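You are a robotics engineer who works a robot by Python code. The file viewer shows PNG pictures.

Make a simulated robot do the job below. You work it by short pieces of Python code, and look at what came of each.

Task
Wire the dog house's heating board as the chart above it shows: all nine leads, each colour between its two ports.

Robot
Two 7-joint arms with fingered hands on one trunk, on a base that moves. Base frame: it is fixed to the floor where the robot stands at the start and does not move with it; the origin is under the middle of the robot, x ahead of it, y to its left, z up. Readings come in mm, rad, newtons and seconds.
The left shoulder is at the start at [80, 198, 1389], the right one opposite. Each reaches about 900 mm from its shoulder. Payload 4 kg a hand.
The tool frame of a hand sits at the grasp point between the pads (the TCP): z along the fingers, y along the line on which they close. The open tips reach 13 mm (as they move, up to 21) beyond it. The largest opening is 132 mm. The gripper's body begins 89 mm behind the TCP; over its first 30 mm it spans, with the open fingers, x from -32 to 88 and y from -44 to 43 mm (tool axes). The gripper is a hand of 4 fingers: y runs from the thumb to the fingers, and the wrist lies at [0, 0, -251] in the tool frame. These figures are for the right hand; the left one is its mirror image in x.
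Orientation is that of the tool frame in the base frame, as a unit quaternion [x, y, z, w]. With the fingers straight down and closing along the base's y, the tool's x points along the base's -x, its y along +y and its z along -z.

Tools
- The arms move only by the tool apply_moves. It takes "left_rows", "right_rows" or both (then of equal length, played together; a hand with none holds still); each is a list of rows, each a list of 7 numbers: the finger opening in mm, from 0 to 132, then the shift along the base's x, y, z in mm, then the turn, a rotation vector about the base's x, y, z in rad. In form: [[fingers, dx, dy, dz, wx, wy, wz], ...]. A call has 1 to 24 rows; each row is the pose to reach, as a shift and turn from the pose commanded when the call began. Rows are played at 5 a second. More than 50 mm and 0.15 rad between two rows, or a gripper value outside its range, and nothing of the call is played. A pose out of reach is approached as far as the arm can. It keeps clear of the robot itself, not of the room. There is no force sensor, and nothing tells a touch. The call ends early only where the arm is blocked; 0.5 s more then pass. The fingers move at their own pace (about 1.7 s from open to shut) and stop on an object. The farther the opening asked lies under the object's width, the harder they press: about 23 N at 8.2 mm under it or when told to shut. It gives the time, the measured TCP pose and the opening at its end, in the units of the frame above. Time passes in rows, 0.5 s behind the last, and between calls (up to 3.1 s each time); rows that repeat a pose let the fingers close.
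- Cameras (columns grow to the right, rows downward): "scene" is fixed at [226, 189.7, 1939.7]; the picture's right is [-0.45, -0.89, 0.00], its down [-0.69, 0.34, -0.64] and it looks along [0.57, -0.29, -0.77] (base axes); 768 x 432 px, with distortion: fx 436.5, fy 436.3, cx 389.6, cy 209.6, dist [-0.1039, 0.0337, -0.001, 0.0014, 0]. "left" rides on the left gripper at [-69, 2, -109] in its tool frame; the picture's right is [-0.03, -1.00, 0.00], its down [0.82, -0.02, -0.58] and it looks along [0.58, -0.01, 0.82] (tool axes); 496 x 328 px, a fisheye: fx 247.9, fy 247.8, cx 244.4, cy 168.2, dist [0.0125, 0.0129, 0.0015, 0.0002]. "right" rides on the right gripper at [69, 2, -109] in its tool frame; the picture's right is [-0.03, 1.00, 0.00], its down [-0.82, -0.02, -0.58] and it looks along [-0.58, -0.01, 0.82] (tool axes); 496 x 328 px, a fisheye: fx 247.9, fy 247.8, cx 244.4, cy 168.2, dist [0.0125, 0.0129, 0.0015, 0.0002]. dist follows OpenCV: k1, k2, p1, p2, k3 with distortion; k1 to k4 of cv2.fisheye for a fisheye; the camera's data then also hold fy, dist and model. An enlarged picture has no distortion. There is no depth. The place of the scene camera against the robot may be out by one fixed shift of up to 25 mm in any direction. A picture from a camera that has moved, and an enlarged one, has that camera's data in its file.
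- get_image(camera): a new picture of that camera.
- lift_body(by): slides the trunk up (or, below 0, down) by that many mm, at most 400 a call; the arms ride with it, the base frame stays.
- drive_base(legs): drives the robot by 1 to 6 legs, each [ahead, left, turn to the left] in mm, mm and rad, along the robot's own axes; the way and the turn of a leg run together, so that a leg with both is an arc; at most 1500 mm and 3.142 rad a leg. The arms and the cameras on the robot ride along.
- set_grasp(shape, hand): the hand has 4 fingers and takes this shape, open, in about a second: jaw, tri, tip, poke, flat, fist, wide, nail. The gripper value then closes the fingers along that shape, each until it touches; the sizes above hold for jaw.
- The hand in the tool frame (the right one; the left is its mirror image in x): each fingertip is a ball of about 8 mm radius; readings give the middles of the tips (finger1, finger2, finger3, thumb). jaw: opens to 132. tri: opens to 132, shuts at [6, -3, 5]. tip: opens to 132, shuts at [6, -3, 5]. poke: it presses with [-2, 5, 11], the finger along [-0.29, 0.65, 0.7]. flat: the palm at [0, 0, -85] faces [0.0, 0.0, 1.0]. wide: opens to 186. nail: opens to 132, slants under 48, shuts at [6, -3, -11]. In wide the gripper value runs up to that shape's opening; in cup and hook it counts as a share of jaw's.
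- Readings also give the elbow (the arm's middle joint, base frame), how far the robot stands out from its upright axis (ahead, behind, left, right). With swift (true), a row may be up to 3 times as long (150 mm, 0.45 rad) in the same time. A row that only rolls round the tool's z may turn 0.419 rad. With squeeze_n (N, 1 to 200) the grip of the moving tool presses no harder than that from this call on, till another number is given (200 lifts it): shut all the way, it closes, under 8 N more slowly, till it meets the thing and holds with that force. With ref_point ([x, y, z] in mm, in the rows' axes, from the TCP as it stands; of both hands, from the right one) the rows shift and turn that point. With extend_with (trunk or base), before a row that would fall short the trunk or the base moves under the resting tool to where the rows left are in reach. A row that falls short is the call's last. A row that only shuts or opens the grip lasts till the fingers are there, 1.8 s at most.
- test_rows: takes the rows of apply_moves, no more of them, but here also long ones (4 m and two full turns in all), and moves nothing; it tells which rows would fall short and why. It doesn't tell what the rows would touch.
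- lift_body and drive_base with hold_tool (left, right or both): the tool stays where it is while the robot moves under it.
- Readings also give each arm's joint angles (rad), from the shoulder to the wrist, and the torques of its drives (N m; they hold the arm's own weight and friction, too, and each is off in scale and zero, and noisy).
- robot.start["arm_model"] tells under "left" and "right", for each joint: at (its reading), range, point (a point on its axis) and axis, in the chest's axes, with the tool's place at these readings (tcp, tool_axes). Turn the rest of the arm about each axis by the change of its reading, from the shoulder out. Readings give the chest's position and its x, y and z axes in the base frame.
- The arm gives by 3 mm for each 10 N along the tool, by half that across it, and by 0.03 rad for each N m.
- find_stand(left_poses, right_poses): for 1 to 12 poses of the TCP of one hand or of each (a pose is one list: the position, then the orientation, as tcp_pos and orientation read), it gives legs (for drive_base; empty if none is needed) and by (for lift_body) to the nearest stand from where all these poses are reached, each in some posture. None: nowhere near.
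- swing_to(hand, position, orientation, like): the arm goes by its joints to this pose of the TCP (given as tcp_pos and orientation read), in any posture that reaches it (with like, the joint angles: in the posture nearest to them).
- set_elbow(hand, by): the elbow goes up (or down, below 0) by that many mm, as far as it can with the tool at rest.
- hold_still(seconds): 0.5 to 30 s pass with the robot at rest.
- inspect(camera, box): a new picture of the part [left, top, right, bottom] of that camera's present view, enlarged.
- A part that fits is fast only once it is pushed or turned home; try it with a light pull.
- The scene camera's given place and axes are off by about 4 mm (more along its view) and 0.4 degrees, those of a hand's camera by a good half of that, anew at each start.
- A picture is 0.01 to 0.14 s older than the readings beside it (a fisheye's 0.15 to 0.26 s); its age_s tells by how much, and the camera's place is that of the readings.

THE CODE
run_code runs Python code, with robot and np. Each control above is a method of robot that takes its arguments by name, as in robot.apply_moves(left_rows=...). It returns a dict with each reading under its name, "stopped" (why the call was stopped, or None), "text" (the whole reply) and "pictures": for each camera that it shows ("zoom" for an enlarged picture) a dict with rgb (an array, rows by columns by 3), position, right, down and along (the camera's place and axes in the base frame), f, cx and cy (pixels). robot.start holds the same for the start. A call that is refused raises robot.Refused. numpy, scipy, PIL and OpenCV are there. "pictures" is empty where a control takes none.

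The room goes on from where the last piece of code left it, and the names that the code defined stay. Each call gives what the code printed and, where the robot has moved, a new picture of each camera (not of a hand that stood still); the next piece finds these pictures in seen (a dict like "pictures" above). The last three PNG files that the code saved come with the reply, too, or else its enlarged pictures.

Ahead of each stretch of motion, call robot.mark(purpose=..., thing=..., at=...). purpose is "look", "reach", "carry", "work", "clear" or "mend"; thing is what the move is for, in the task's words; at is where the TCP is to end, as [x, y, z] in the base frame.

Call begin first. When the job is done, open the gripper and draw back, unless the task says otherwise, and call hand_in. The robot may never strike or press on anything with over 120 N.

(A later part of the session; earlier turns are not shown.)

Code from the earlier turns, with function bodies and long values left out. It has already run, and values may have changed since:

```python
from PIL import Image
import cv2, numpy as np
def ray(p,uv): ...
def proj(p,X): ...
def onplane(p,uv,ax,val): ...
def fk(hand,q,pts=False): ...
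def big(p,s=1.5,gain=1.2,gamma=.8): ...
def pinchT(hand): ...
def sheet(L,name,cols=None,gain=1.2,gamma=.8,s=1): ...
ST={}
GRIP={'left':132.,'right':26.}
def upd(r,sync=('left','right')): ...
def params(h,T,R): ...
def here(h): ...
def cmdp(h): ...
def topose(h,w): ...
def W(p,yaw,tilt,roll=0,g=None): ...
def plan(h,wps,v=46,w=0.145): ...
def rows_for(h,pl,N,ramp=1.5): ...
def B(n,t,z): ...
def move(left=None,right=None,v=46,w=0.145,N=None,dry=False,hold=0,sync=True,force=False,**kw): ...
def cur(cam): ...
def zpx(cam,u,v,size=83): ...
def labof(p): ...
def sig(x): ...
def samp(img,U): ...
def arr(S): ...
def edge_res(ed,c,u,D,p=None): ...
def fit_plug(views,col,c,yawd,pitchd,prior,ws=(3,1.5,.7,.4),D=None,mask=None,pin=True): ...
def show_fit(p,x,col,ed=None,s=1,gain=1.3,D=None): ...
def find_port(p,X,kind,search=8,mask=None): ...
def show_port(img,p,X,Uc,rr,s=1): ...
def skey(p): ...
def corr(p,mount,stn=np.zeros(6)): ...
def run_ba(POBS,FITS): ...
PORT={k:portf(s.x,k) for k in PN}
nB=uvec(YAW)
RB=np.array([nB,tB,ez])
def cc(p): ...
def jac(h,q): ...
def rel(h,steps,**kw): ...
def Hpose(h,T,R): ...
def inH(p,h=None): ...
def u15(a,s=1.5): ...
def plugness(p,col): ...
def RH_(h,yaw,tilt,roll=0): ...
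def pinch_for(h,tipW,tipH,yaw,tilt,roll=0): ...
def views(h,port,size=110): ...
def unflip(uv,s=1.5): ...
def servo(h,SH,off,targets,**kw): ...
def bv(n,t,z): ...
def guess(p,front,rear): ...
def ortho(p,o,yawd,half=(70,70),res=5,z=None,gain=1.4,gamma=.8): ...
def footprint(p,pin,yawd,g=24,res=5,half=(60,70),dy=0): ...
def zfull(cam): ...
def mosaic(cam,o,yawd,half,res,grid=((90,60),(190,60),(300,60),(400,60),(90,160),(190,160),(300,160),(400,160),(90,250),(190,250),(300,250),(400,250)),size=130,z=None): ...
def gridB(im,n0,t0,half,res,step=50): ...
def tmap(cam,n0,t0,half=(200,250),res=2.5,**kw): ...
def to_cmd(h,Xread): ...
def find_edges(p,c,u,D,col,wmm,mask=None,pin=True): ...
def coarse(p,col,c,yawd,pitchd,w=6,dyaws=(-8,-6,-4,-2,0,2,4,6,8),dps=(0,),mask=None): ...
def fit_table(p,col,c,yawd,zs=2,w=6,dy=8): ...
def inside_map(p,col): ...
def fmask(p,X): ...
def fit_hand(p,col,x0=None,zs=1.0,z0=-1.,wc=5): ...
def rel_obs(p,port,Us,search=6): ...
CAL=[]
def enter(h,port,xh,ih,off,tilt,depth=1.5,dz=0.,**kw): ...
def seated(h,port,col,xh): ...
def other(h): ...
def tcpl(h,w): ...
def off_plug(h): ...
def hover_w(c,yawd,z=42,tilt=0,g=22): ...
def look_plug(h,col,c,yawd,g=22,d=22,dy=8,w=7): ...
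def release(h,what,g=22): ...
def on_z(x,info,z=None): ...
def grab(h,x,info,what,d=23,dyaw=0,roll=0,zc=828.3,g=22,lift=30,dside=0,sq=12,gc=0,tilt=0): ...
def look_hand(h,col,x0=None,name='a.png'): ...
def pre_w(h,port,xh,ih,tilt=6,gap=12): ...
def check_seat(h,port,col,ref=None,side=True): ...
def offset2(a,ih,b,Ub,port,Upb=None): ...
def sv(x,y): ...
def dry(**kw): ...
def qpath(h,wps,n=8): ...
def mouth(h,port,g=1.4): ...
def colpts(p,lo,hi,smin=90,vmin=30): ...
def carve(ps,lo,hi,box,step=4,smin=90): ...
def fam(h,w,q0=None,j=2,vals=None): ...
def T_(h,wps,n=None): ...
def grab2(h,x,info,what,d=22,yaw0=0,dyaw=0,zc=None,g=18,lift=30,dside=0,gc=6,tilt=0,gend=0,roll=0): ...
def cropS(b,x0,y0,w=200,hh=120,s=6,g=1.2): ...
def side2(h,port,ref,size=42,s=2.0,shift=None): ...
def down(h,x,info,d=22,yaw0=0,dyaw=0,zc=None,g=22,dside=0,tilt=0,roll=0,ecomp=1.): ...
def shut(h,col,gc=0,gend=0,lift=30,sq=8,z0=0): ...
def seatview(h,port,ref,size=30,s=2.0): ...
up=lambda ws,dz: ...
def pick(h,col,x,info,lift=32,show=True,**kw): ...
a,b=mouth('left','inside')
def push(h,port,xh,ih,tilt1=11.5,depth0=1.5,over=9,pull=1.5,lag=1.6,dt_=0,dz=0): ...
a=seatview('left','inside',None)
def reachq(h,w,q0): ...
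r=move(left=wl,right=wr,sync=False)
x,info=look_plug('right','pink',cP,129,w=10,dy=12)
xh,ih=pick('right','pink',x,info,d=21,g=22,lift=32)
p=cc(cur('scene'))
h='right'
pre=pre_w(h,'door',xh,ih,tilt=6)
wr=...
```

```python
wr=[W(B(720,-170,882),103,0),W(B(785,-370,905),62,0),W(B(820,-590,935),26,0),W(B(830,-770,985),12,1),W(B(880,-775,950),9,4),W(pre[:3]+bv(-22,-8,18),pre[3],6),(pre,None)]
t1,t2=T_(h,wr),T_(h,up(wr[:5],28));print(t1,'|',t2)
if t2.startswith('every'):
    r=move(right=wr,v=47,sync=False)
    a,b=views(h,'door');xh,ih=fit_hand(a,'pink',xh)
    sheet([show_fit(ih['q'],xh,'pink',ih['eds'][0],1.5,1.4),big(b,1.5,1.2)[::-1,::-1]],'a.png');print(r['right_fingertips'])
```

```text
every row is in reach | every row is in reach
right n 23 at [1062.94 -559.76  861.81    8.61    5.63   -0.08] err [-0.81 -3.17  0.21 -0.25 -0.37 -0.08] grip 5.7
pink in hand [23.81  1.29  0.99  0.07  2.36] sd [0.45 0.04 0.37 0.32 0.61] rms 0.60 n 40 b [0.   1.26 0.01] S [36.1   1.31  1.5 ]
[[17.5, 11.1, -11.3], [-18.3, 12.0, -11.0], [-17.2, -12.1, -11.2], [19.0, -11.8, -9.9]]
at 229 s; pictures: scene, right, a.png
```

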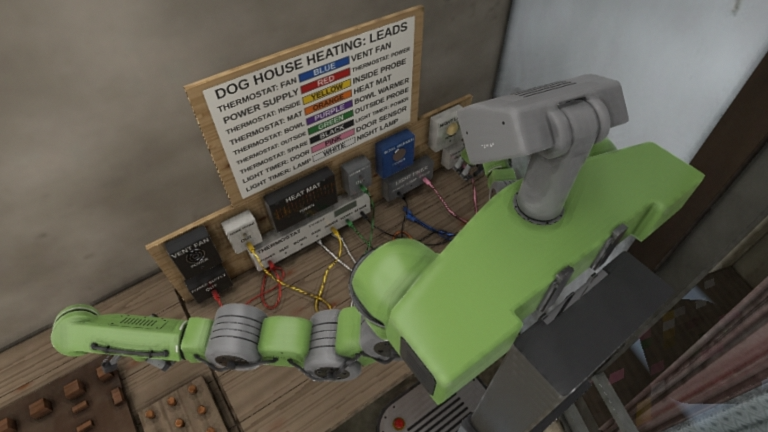

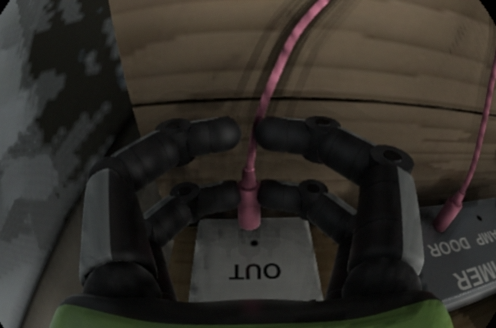

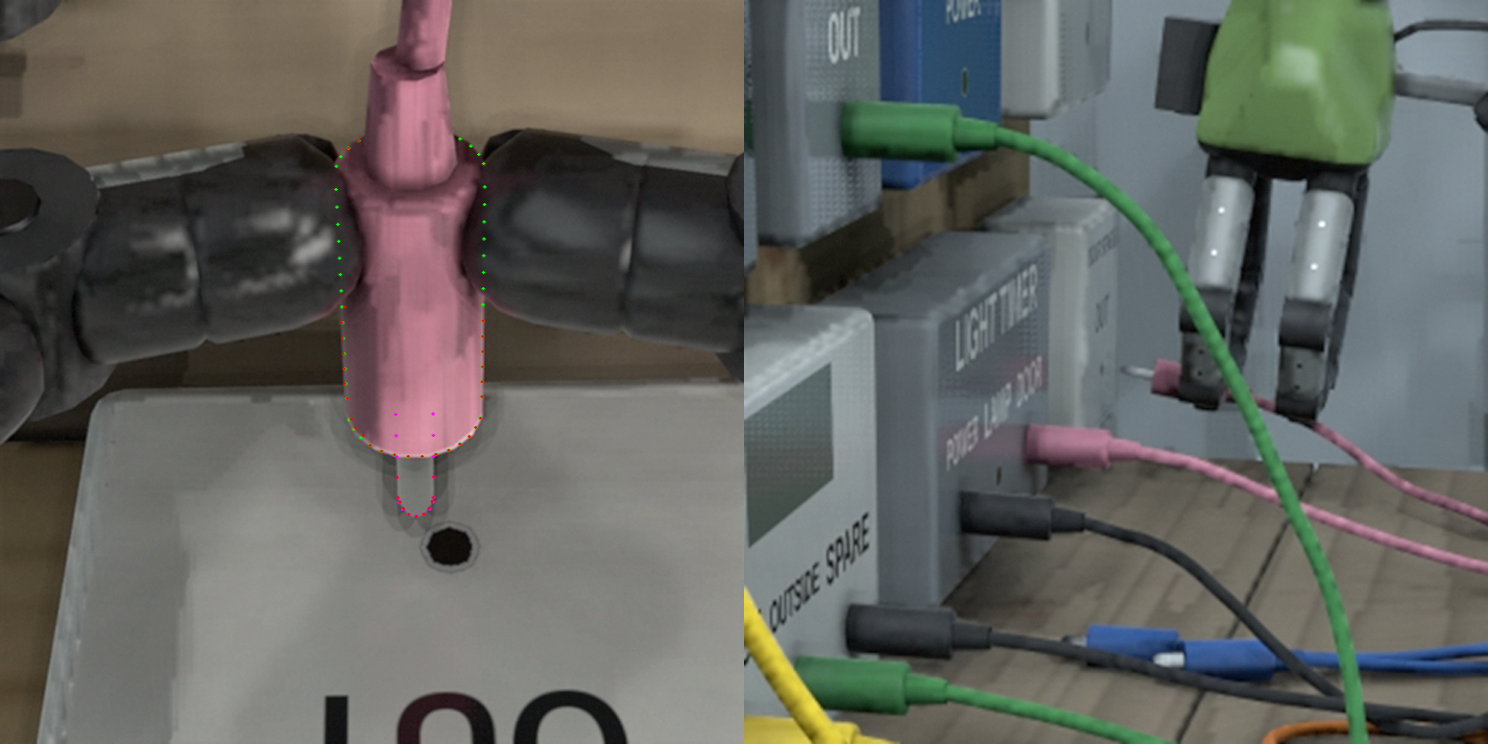

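```python
Image.fromarray(cropS(b,1060,330,w=140,hh=80,s=10)).save('a.png')
def sheetpx(b,X): return np.array([744+744,744])-1-((proj(cc(b),X)+.5)*1.5-.5)
print([sheetpx(b,PORT[p_]) for p_ in('door','L_door','L_lamp')])
mono=offset2(a,ih,None,None,'door')
```

```text
[array([1098.37,  376.47]), array([1027.25,  450.84]), array([996.08, 483.52])]
own port r 2.26 e 0.043 cam shift [-0.28 -2.41 -0.53] mono [-12.04  -3.33   1.94]
at 229 s; pictures: a.png
```

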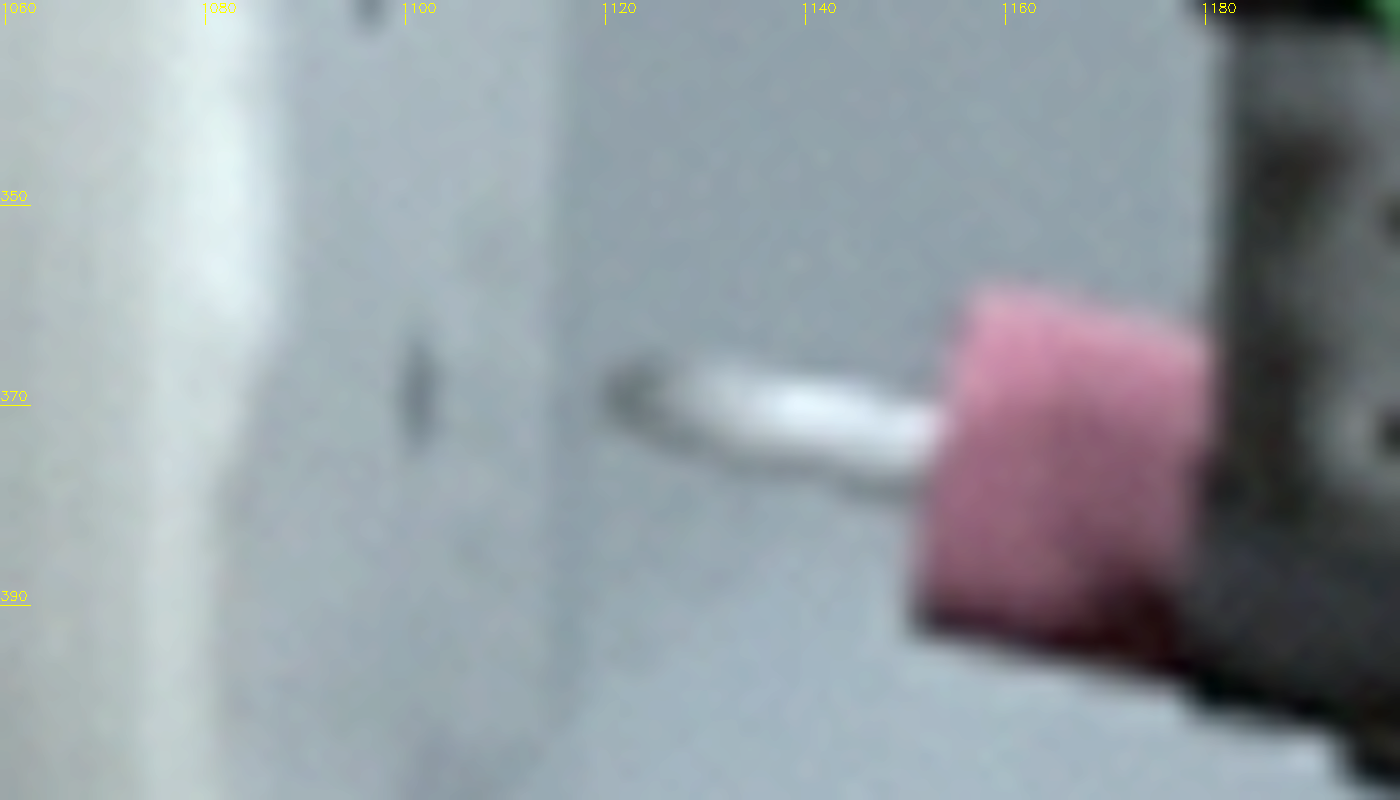

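```python
off=offset2(a,ih,b,sv(1124.4,369.5),'door',sv(1101.2,369))
r=enter('right','door',xh,ih,off,4.5,depth=2.5)
a,b=mouth('right','door',1.7)
```

```text
own port r 2.26 e 0.043 cam shift [-0.28 -2.41 -0.53] mono [-12.04  -3.33   1.94]
side port r 1.71 e 0.247 cam shift [ 0.98  0.6  -2.69] two views [-8.56 -3.36 -0.32] [0.01, 0.01]
right at [1073.18 -554.49  862.24    8.85    4.04    0.15] err [-0.85 -2.88 -0.62 -0.08 -0.46  0.15] grip 5.7 tq [-1.15, 20.13, 16.78, 8.83, 0.52, -0.22, 0.01]
at 230 s; pictures: scene, right, a.png
```

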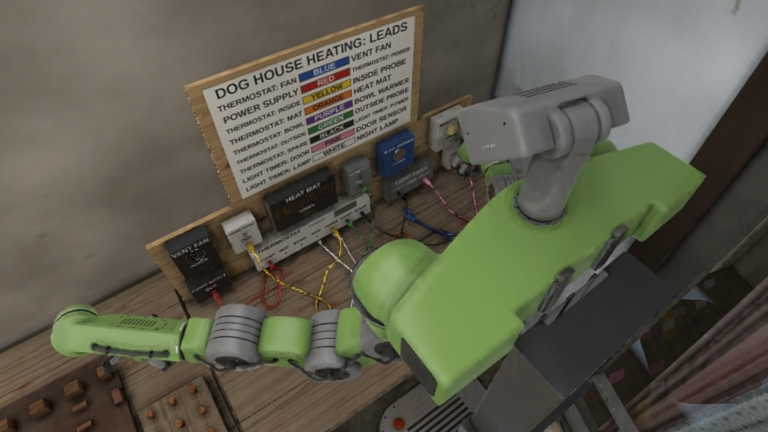

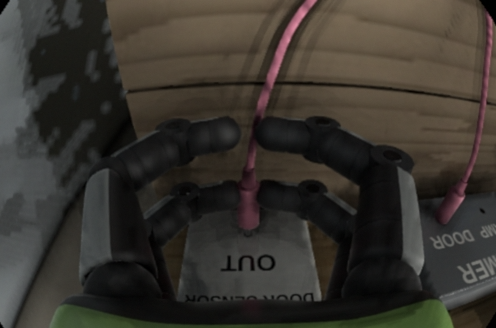

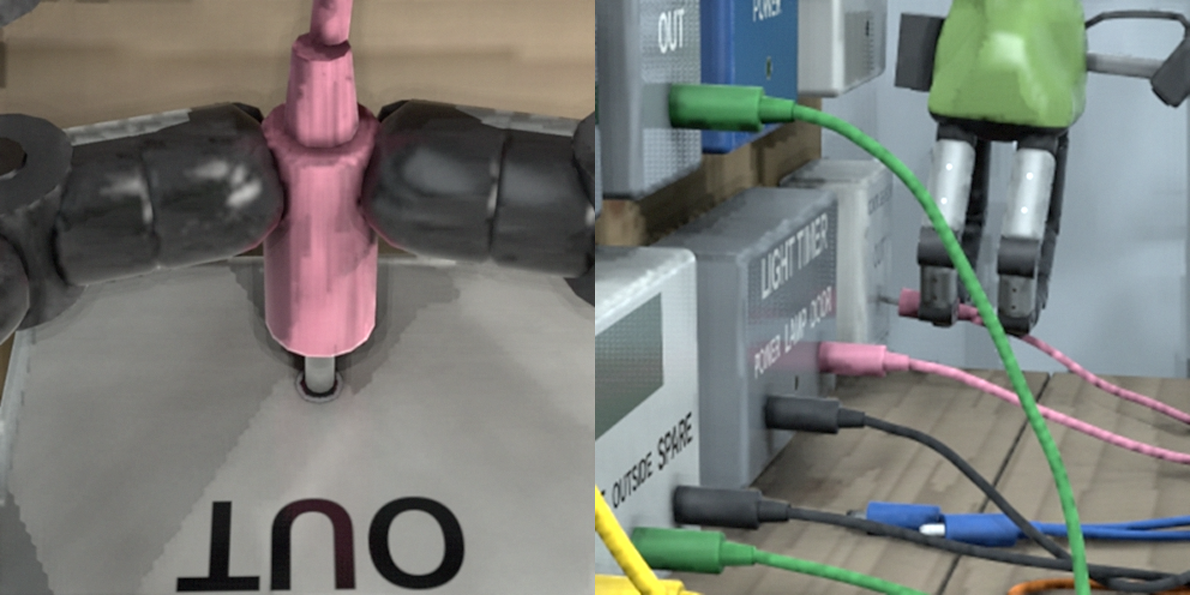

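```python
r=push('right','door',xh,ih,tilt1=10,depth0=2.5,over=8.5,pull=0.5)
a=seatview('right','door','L_door')
```

```text
right at [1085.85 -551.01  868.73    8.98    9.89   -0.09] err [ 2.63 -0.86  1.55  0.05 -0.11 -0.09] grip 5.7 tq [0.4, 16.61, 13.04, 6.15, 0.02, 0.61, -0.09]
[[17.5, 11.1, -11.3], [-17.9, 11.7, -10.8], [-18.1, -12.3, -10.1], [19.0, -11.8, -9.9]]
at 232 s; pictures: scene, right, a.png
```

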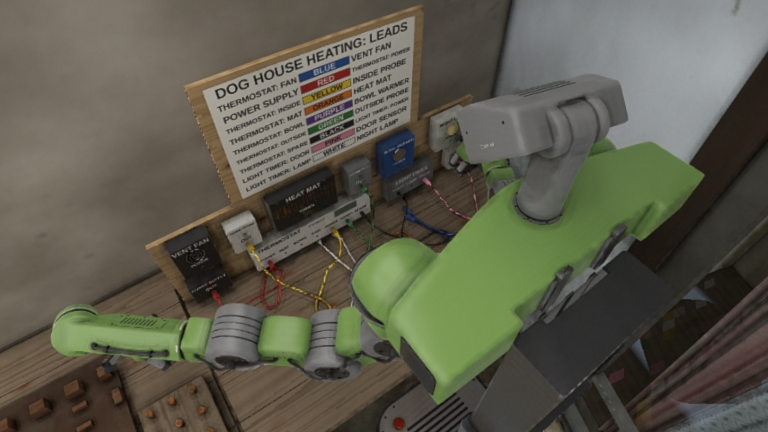

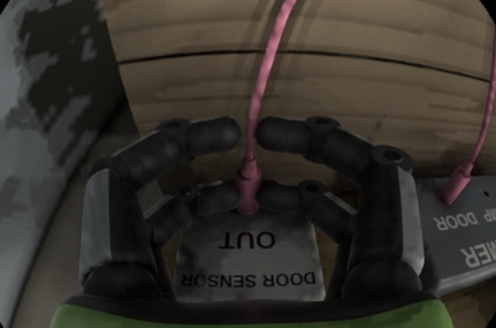

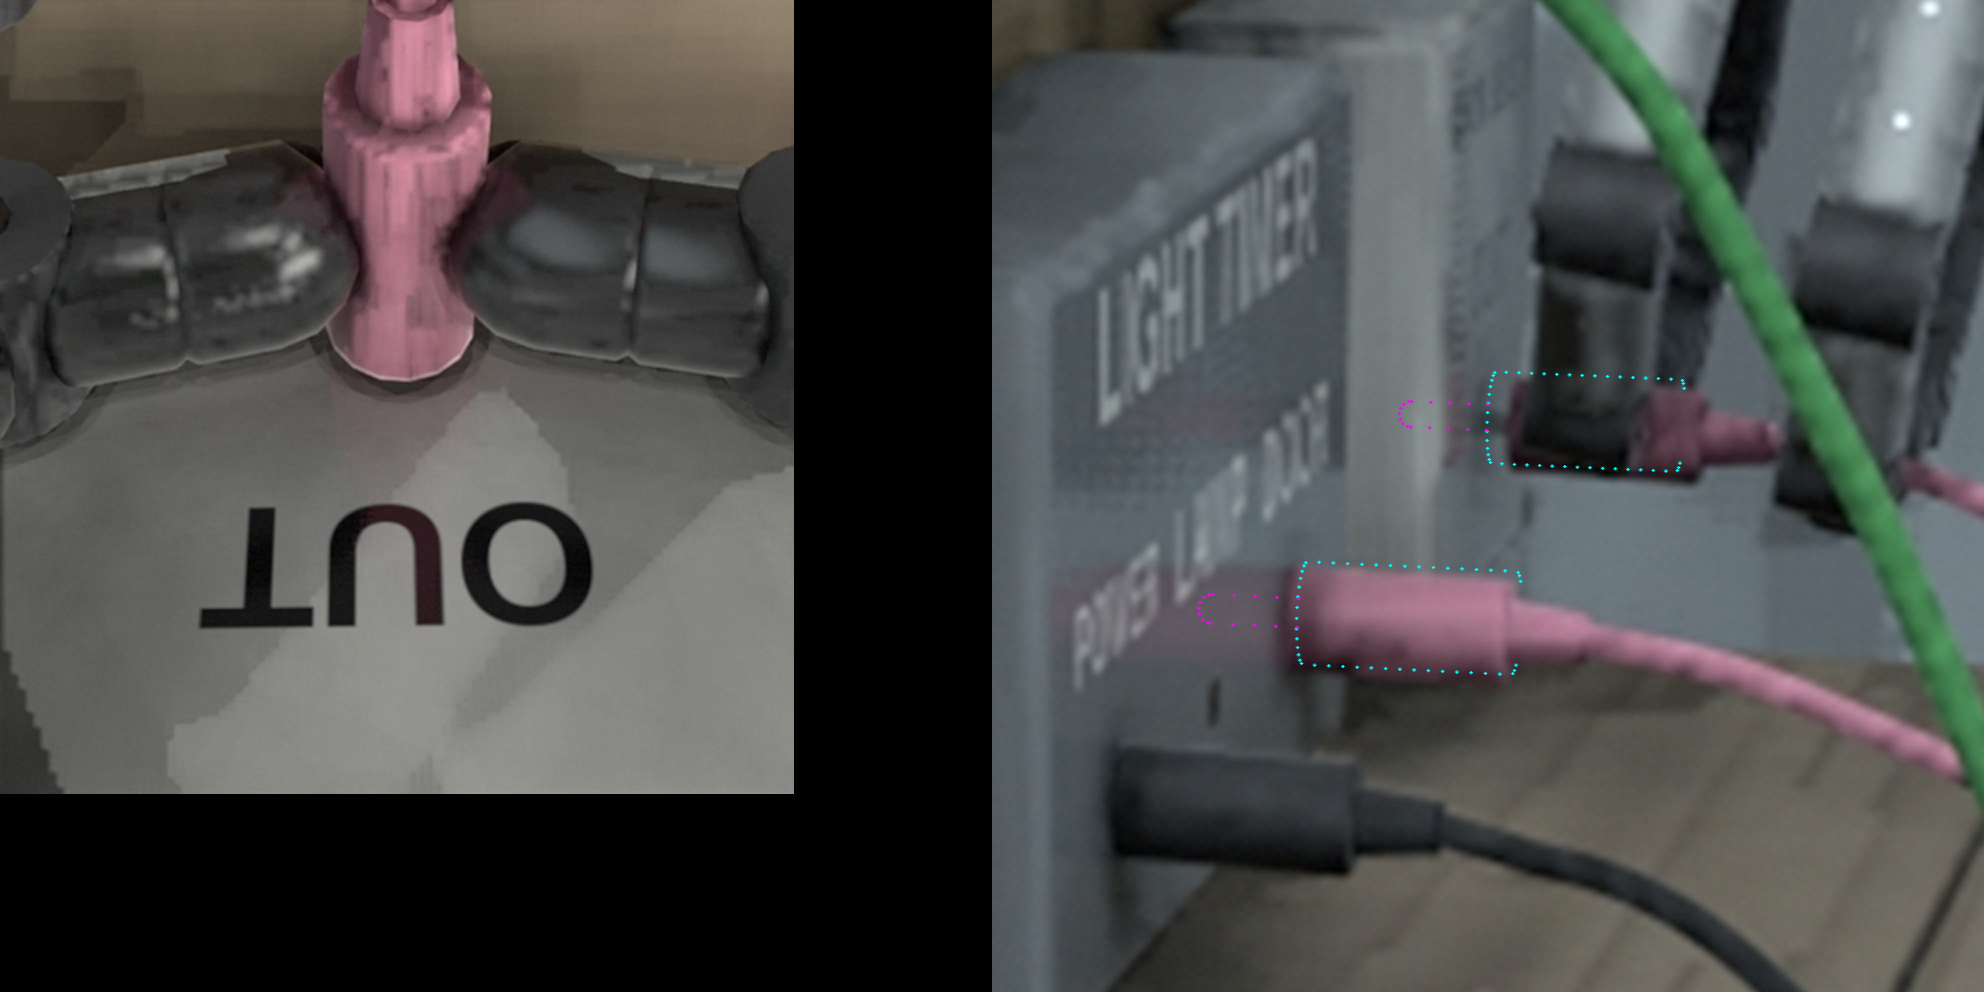

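```python
h='right';g=GRIP[h]
r=rel(h,[(g,bv(3,0,0)),(g,bv(6,0,0.3)),(g,bv(9,0,0.6)),(g,bv(11.5,0,0.8)),(g,bv(13.5,0,0.8)),(g,bv(13.5,0,0.8))],squeeze_n=18)
a=seatview('right','door','L_door')
```

```text
right at [1092.02 -551.26  867.47    8.52    9.67    0.08] err [-4.53 -3.22 -0.51 -0.41 -0.33  0.08] grip 6.0 tq [-5.28, 23.61, 17.43, 9.68, 1.75, -0.72, 0.0]
[[17.5, 11.1, -11.3], [-17.9, 11.7, -10.8], [-18.2, -11.4, -10.4], [19.0, -11.8, -9.9]]
at 234 s; pictures: scene, right, a.png
```

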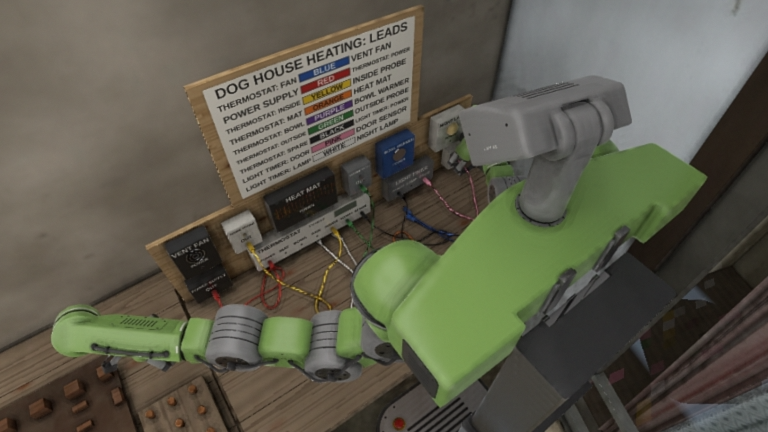

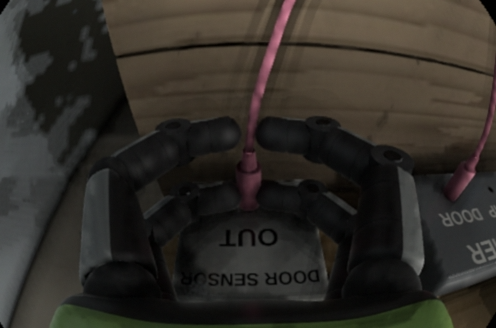

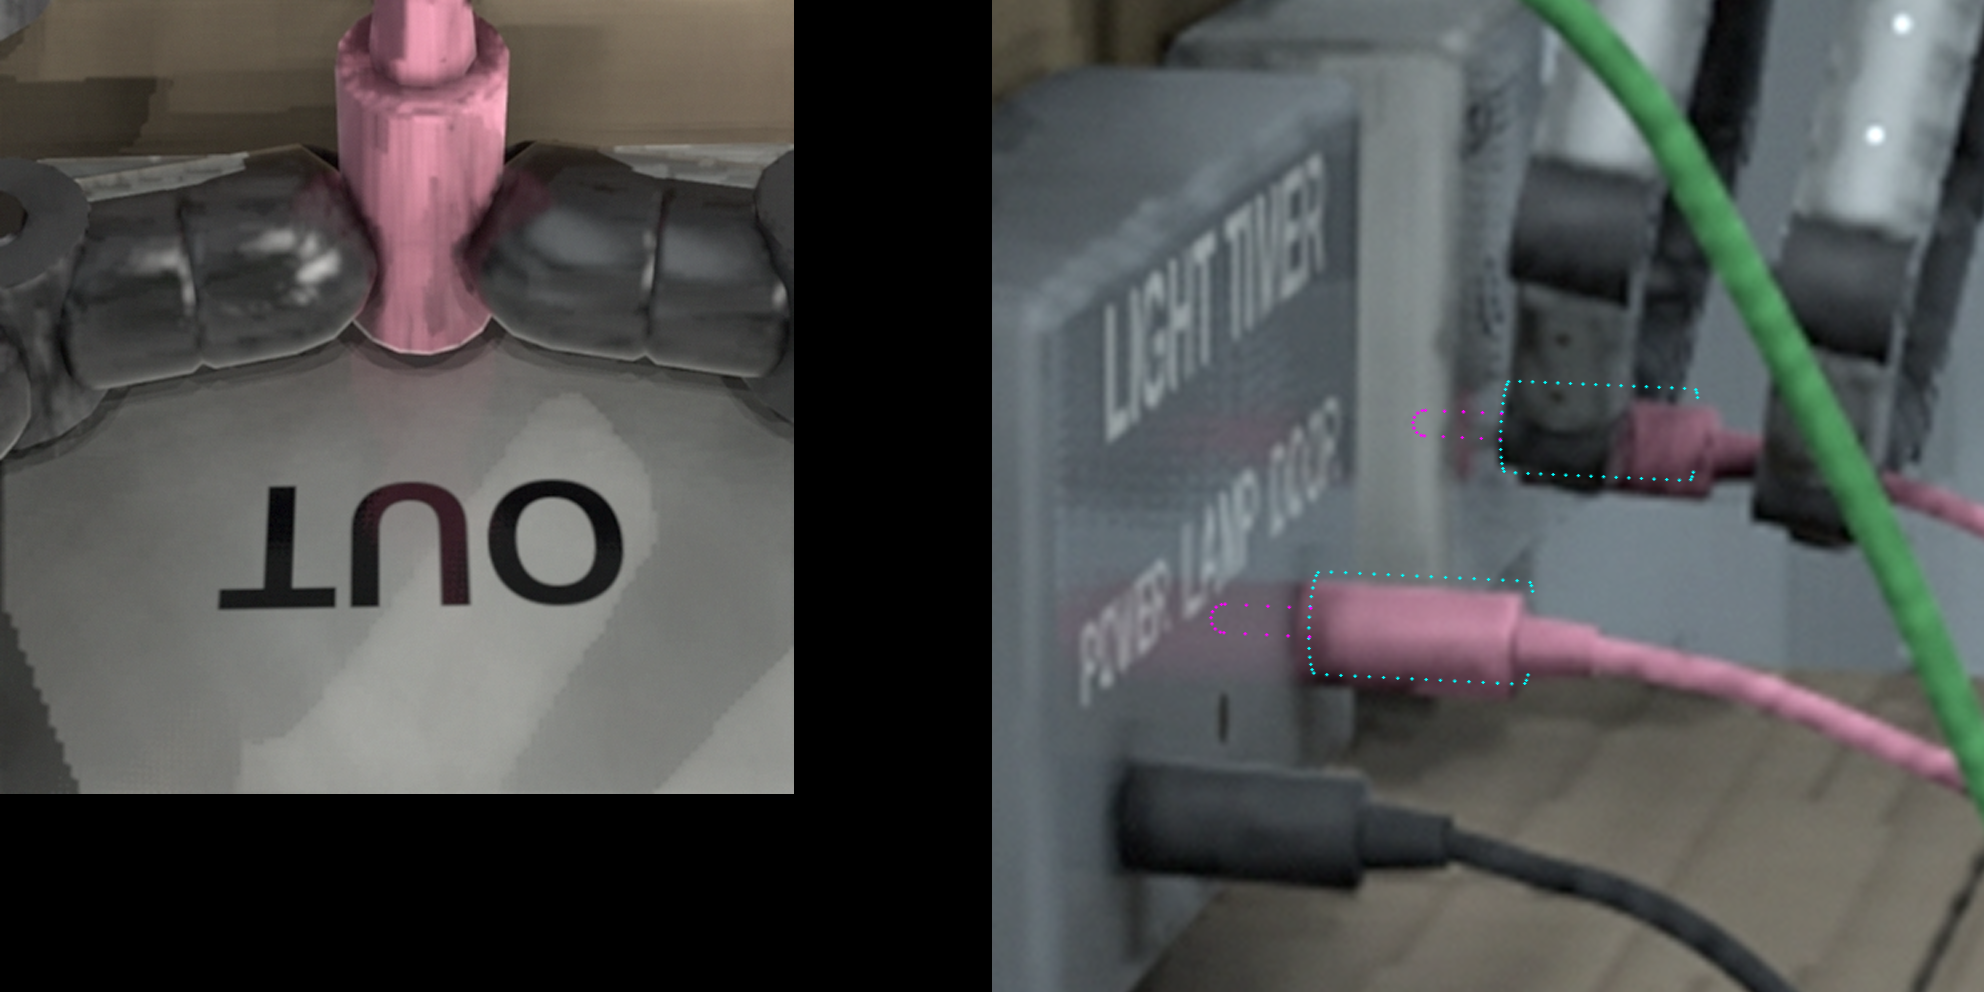

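```python
def wrench(h,st,st0):
    q=np.array(st[h+'_joint angles']);Rc=np.array(st['chest axes']);T,R,P=fk(h,q,True);pin=T+R@pinchT(h);J=[]
    for i in range(7):
        dq=np.zeros(7);dq[i]=1e-4;T2,R2=fk(h,q+dq);J.append(RB@(Rc.T@((T2+R2@pinchT(h)-pin)/1e-4))/1000)
    J=np.array(J);dt=np.array(st[h+'_joint torques'])-np.array(st0[h+'_joint torques']);w=1/np.array([.8,1.2,.8,.6,.15,.15,.1])
    F=np.linalg.lstsq(J*w[:,None],dt*w,rcond=None)[0];return F,dt-J@F
st0=CAL[-1][2]['st'];print(st0['right_joint torques'])
print(wrench('right',ST,st0))
xh2,ih2=fit_hand(a,'pink',np.array([12,0,-3,0,-9.]),z0=-1.5)
```

```text
[0.58, 18.81, 15.95, 8.17, 0.11, -0.18, 0.04]
(array([11.7 ,  2.25, -1.38]), array([-1.55,  1.56, -0.5 , -0.02, -0.15,  0.03,  0.  ]))
pink in hand [10.55 -0.04 -3.07 -0.47 -9.16] sd [0.46 0.14 0.41 0.36 0.77] rms 0.60 n 26 b [ 0.    0.05 -1.37] S [22.7  -0.14 -5.03]
at 234 s; pictures: none, as the robot has not moved
```

```python
h='right'
robot.mark(purpose='mend',thing='pink plug into door sensor',at=tcpl(h,cmdp(h)+np.r_[bv(-22,0,-1),0,-3,0]))
A=[0,-3,0]
r=rel(h,[(6,bv(-4,0,0)),(16,bv(-4,0,0)),(16,bv(-16,0,-.5),[0,-1.5,0]),(16,bv(-27.5,0,-1.2),A),(16,bv(-27.5,0,-1.2),A),(5,bv(-27.5,0,-1.2),A),(5,bv(-27.5,0,-1.2),A)],squeeze_n=20)
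a=seatview('right','door','L_door')
```

```text
right at [1068.22 -553.84  866.71    8.5     6.66   -0.04] err [-1.17 -1.5  -0.06 -0.43 -0.34 -0.04] grip 3.2 tq [-0.71, 20.19, 16.29, 8.66, 0.53, -0.2, 0.01]
[[18.3, 7.9, -12.3], [-17.4, 8.3, -11.9], [-18.1, -10.4, -11.4], [18.9, -8.3, -12.1]]
at 237 s; pictures: scene, right, a.png
```

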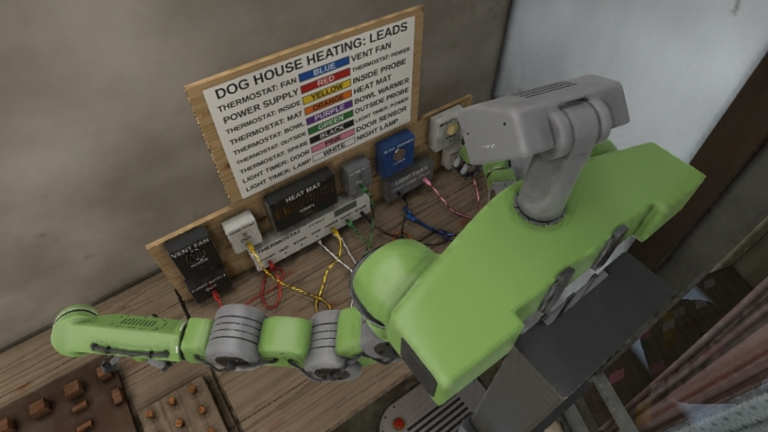

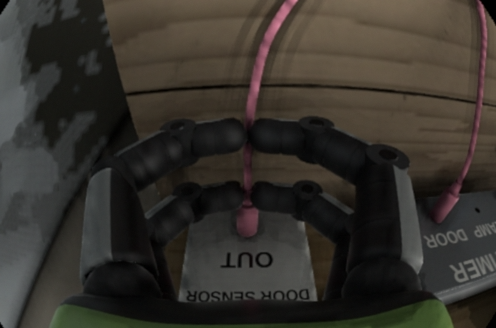

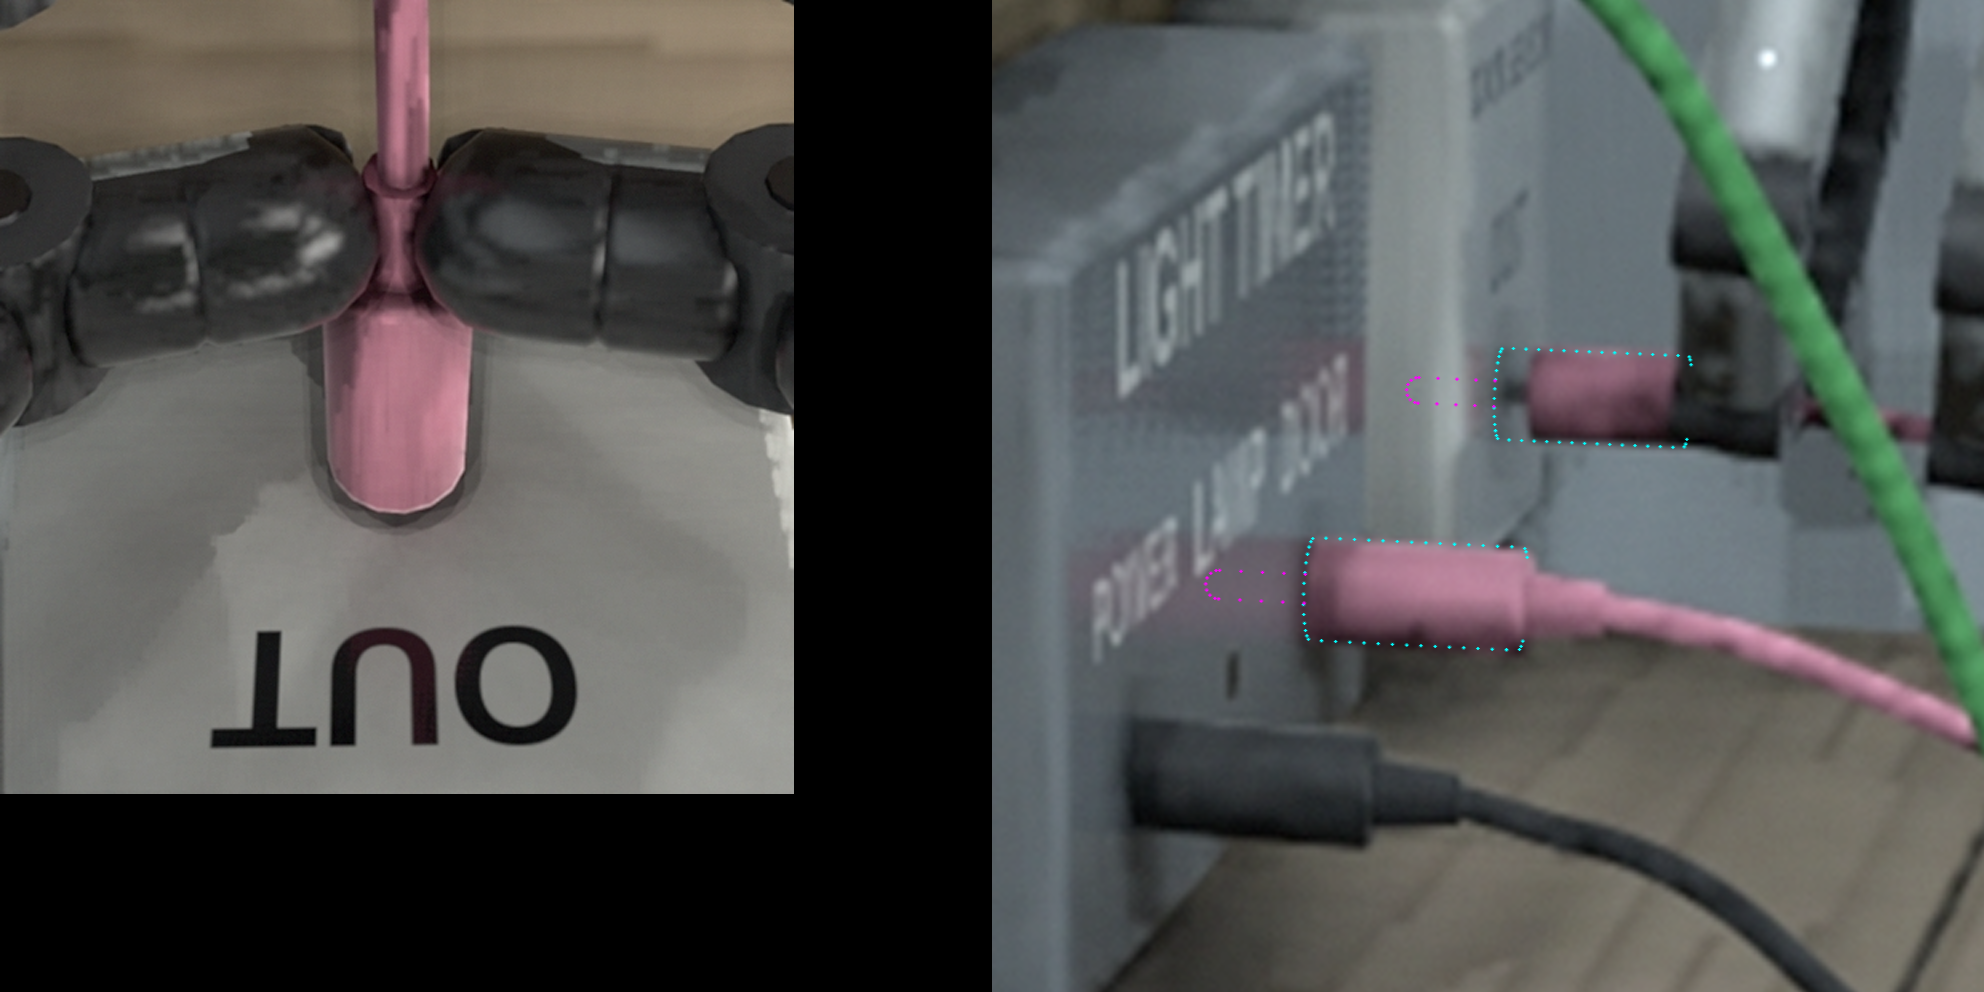

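```python
h='right';g=GRIP[h]
r=rel(h,[(g,bv(3,0,0.3)),(g,bv(6,0,0.7)),(g,bv(9,0,1.0)),(g,bv(11.5,0,1.2)),(g,bv(13.5,0,1.3)),(g,bv(13.5,0,1.3))])
print(wrench(h,ST,st0)[0]);a=seatview('right','door','L_door')
```

```text
right at [1083.56 -552.28  871.38    8.61    6.89   -0.17] err [ 0.83 -2.05  3.3  -0.32 -0.11 -0.17] grip 6.5 tq [-0.4, 18.56, 14.17, 7.03, 0.33, 0.13, 0.05]
[ 0.05  1.4  -2.32]
[[18.6, 11.5, -11.4], [-17.9, 11.2, -9.4], [-17.6, -13.2, -10.2], [18.9, -10.5, -10.6]]
at 238 s; pictures: scene, right, a.png
```

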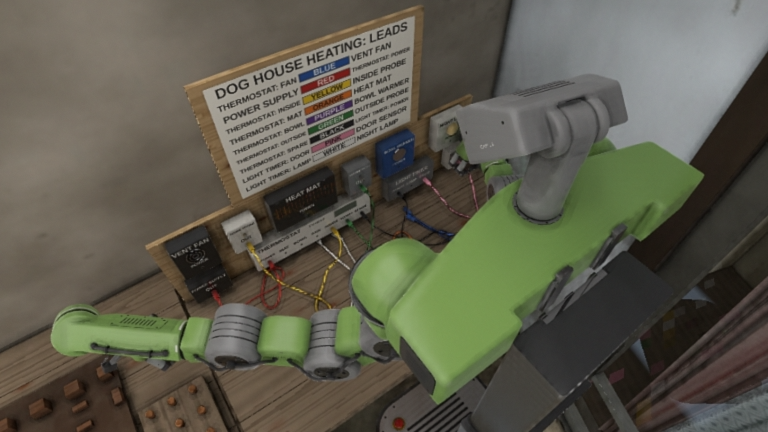

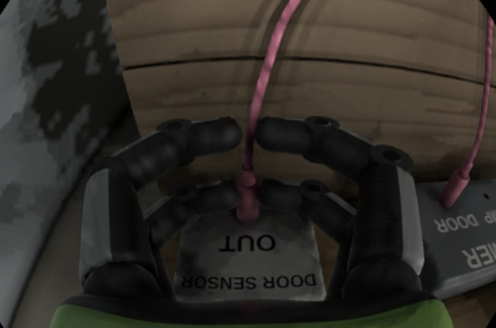

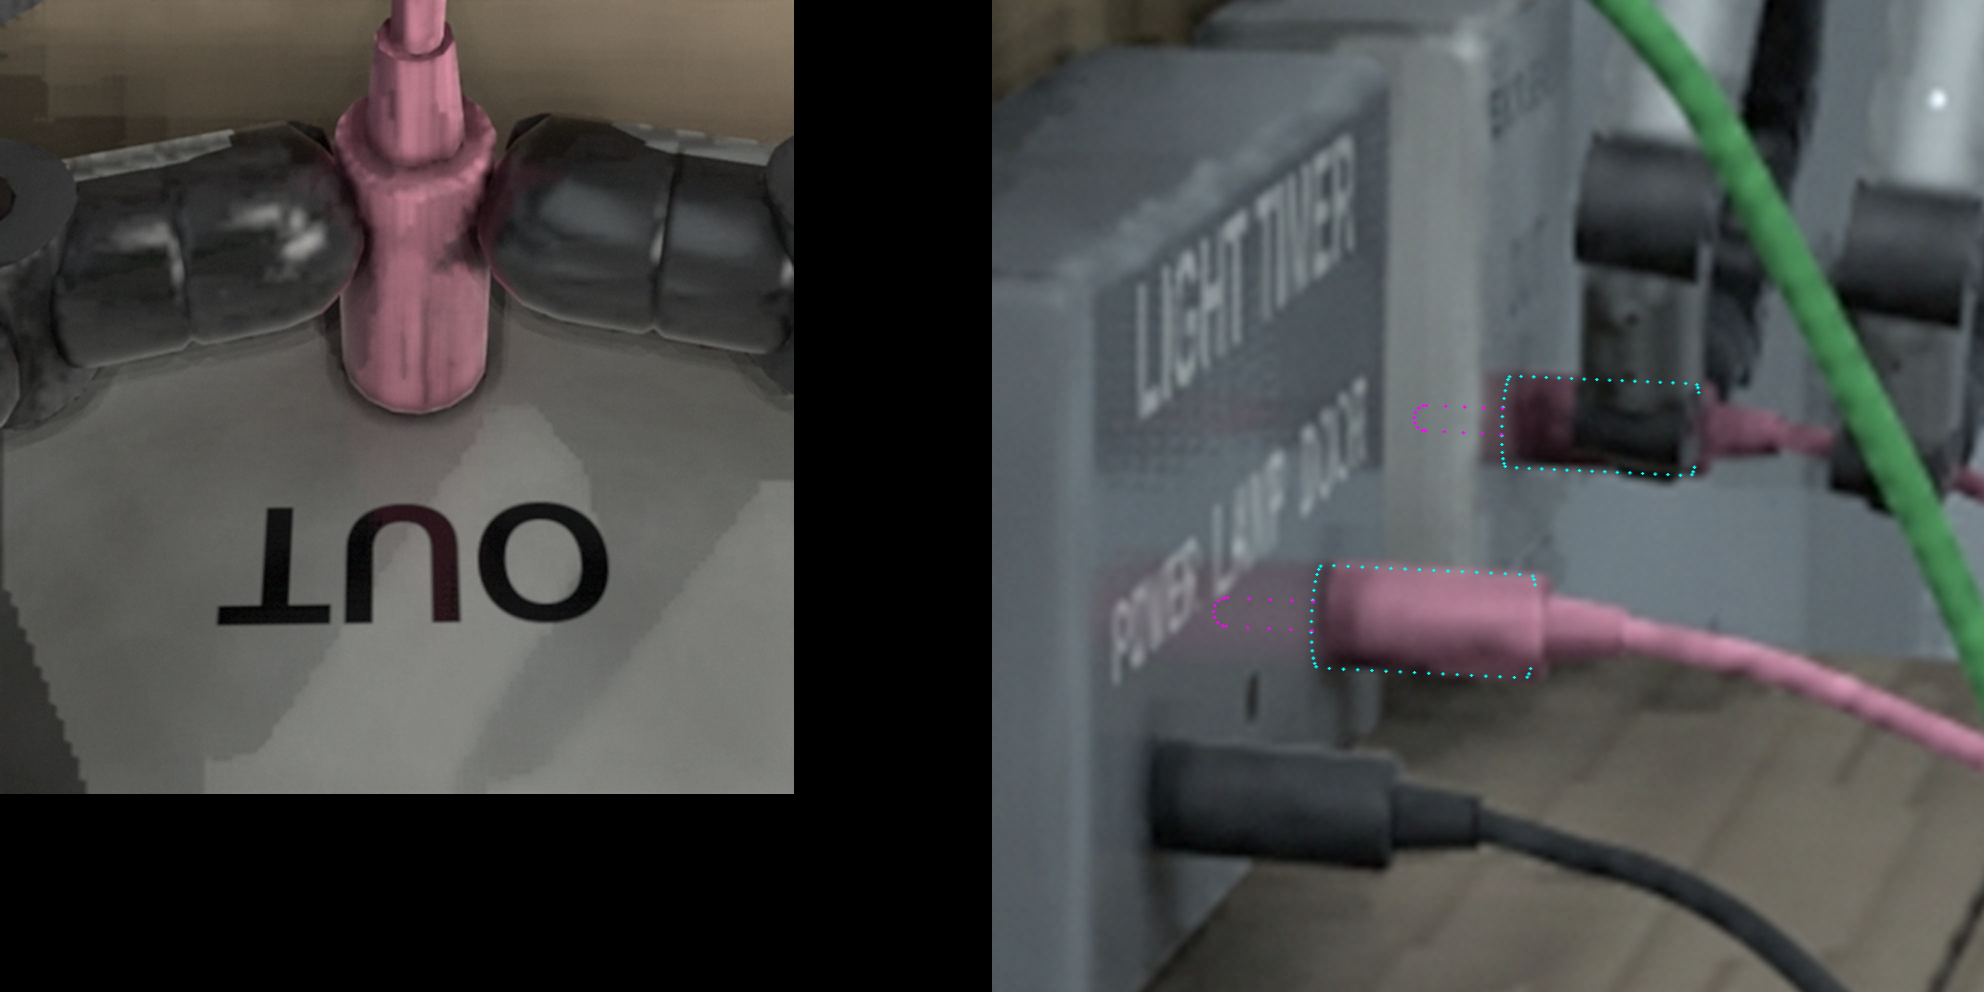

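```python
h='right';g=GRIP[h]
robot.mark(purpose='work',thing='pink plug in door sensor',at=tcpl(h,cmdp(h)+np.r_[bv(-3.5,0,1),0,0,0]))
r=rel(h,[(g,bv(-3.5,0,1.0))])
print(wrench(h,ST,st0)[0]);a=seatview('right','door','L_door')
```

```text
right at [1079.15 -552.07  869.78    8.73    6.9    -0.07] err [-0.11 -1.29  0.71 -0.2  -0.1  -0.07] grip 5.9 tq [0.57, 17.08, 13.65, 6.74, 0.03, 0.41, -0.01]
[-3.22  1.65 -1.7 ]
[[18.6, 11.5, -11.4], [-18.2, 11.7, -10.8], [-17.7, -11.3, -10.5], [18.9, -10.5, -10.6]]
at 239 s; pictures: scene, right, a.png
```

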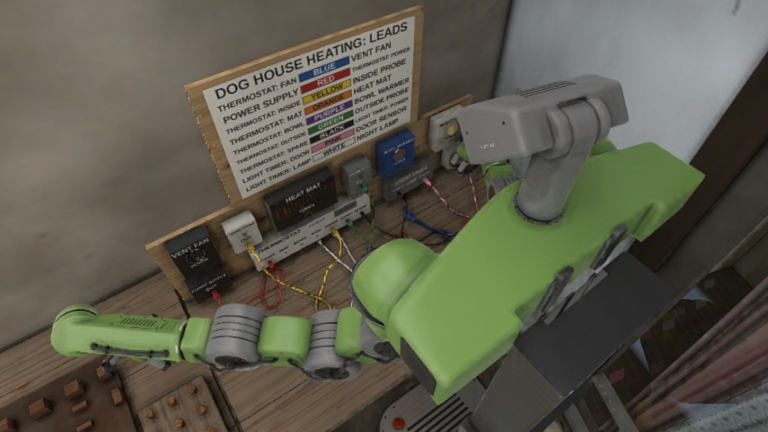

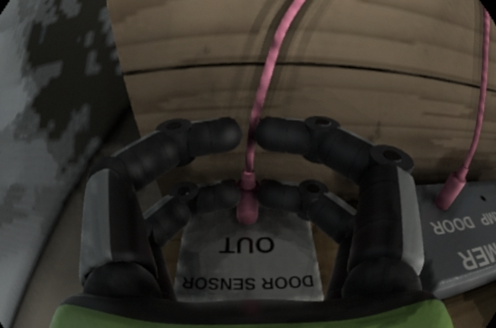

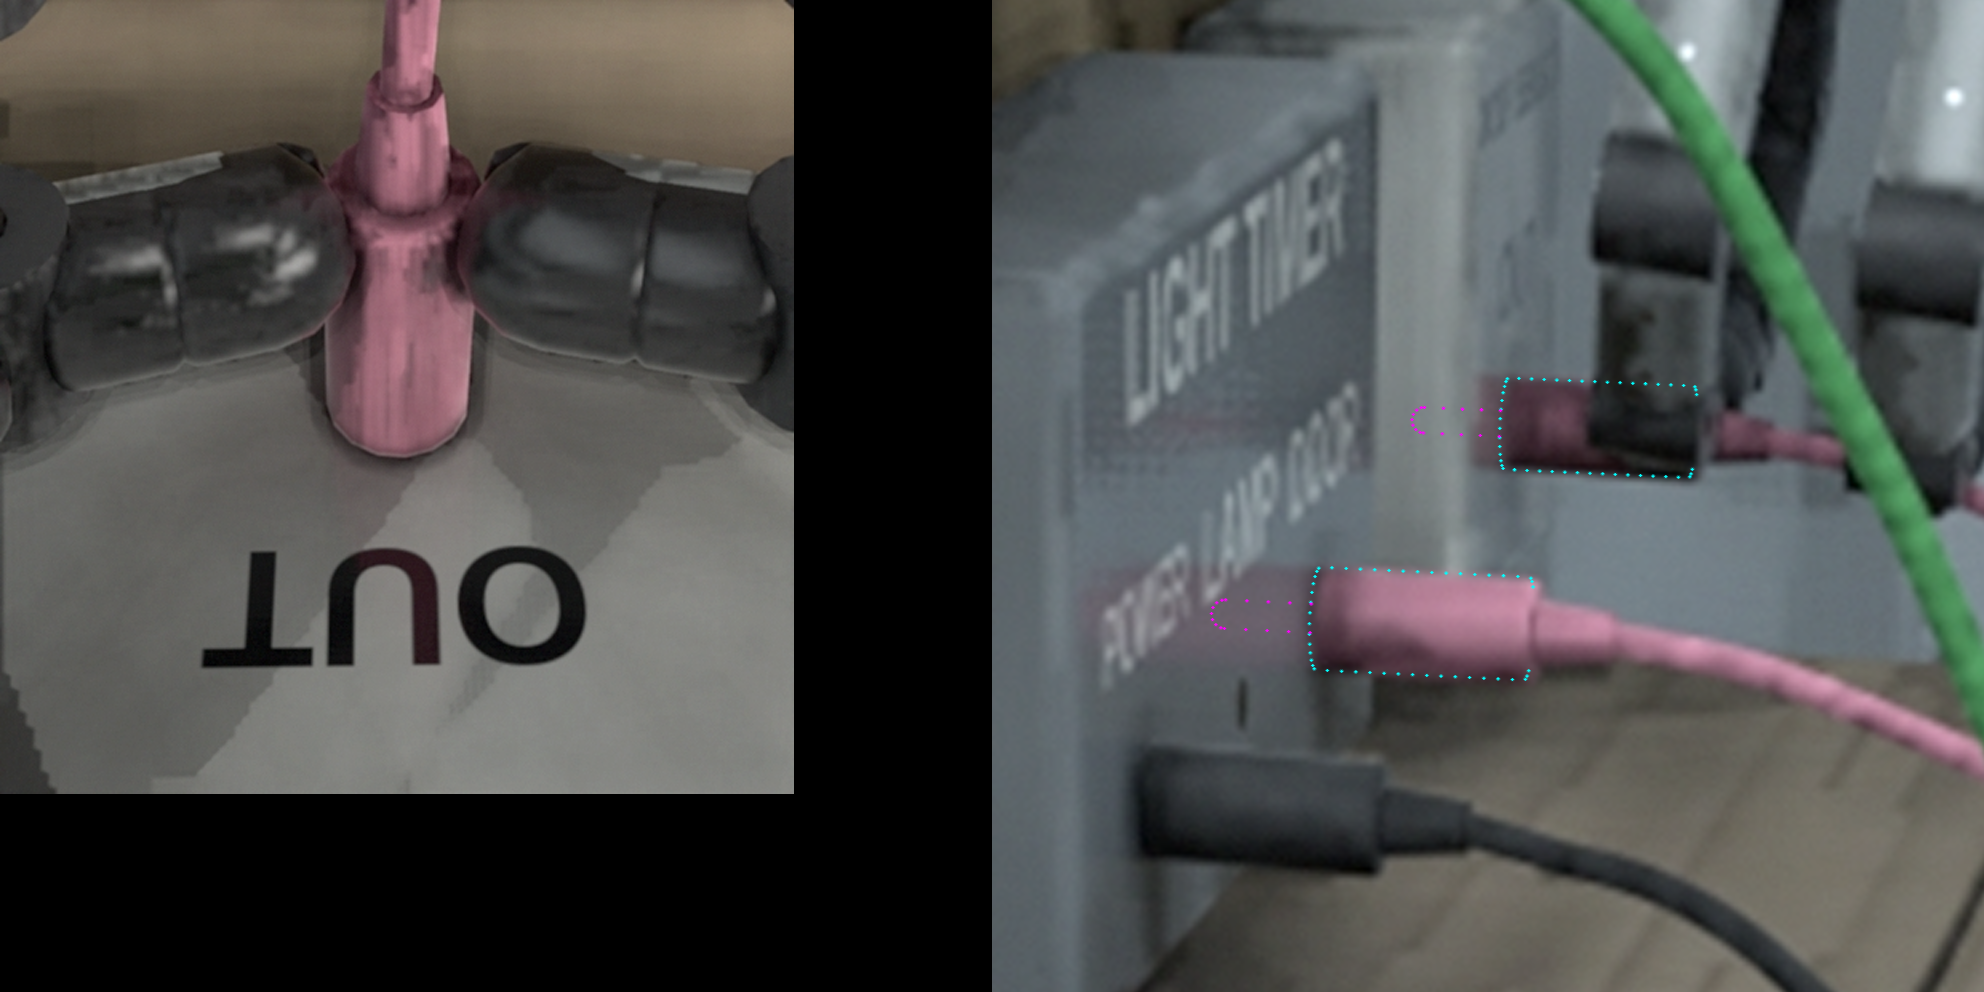

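```python
cur('left');Image.fromarray(tmap('left',760,-150,(130,130),4,grid=((135,181),(150,215),(190,225),(170,205),(160,250),(210,215)),size=62)).save('a.png')
for pos in[(600,190,850),(570,180,850),(545,170,850),(530,200,850)]:
    print(pos,T_('left',[W(B(720,250,900),300,5),W(B(*pos),310,0)]))
```

```text
(600, 190, 850) every row is in reach
(570, 180, 850) every row is in reach
(545, 170, 850) every row is in reach
(530, 200, 850) every row is in reach
at 239 s; pictures: scene, a.png
```

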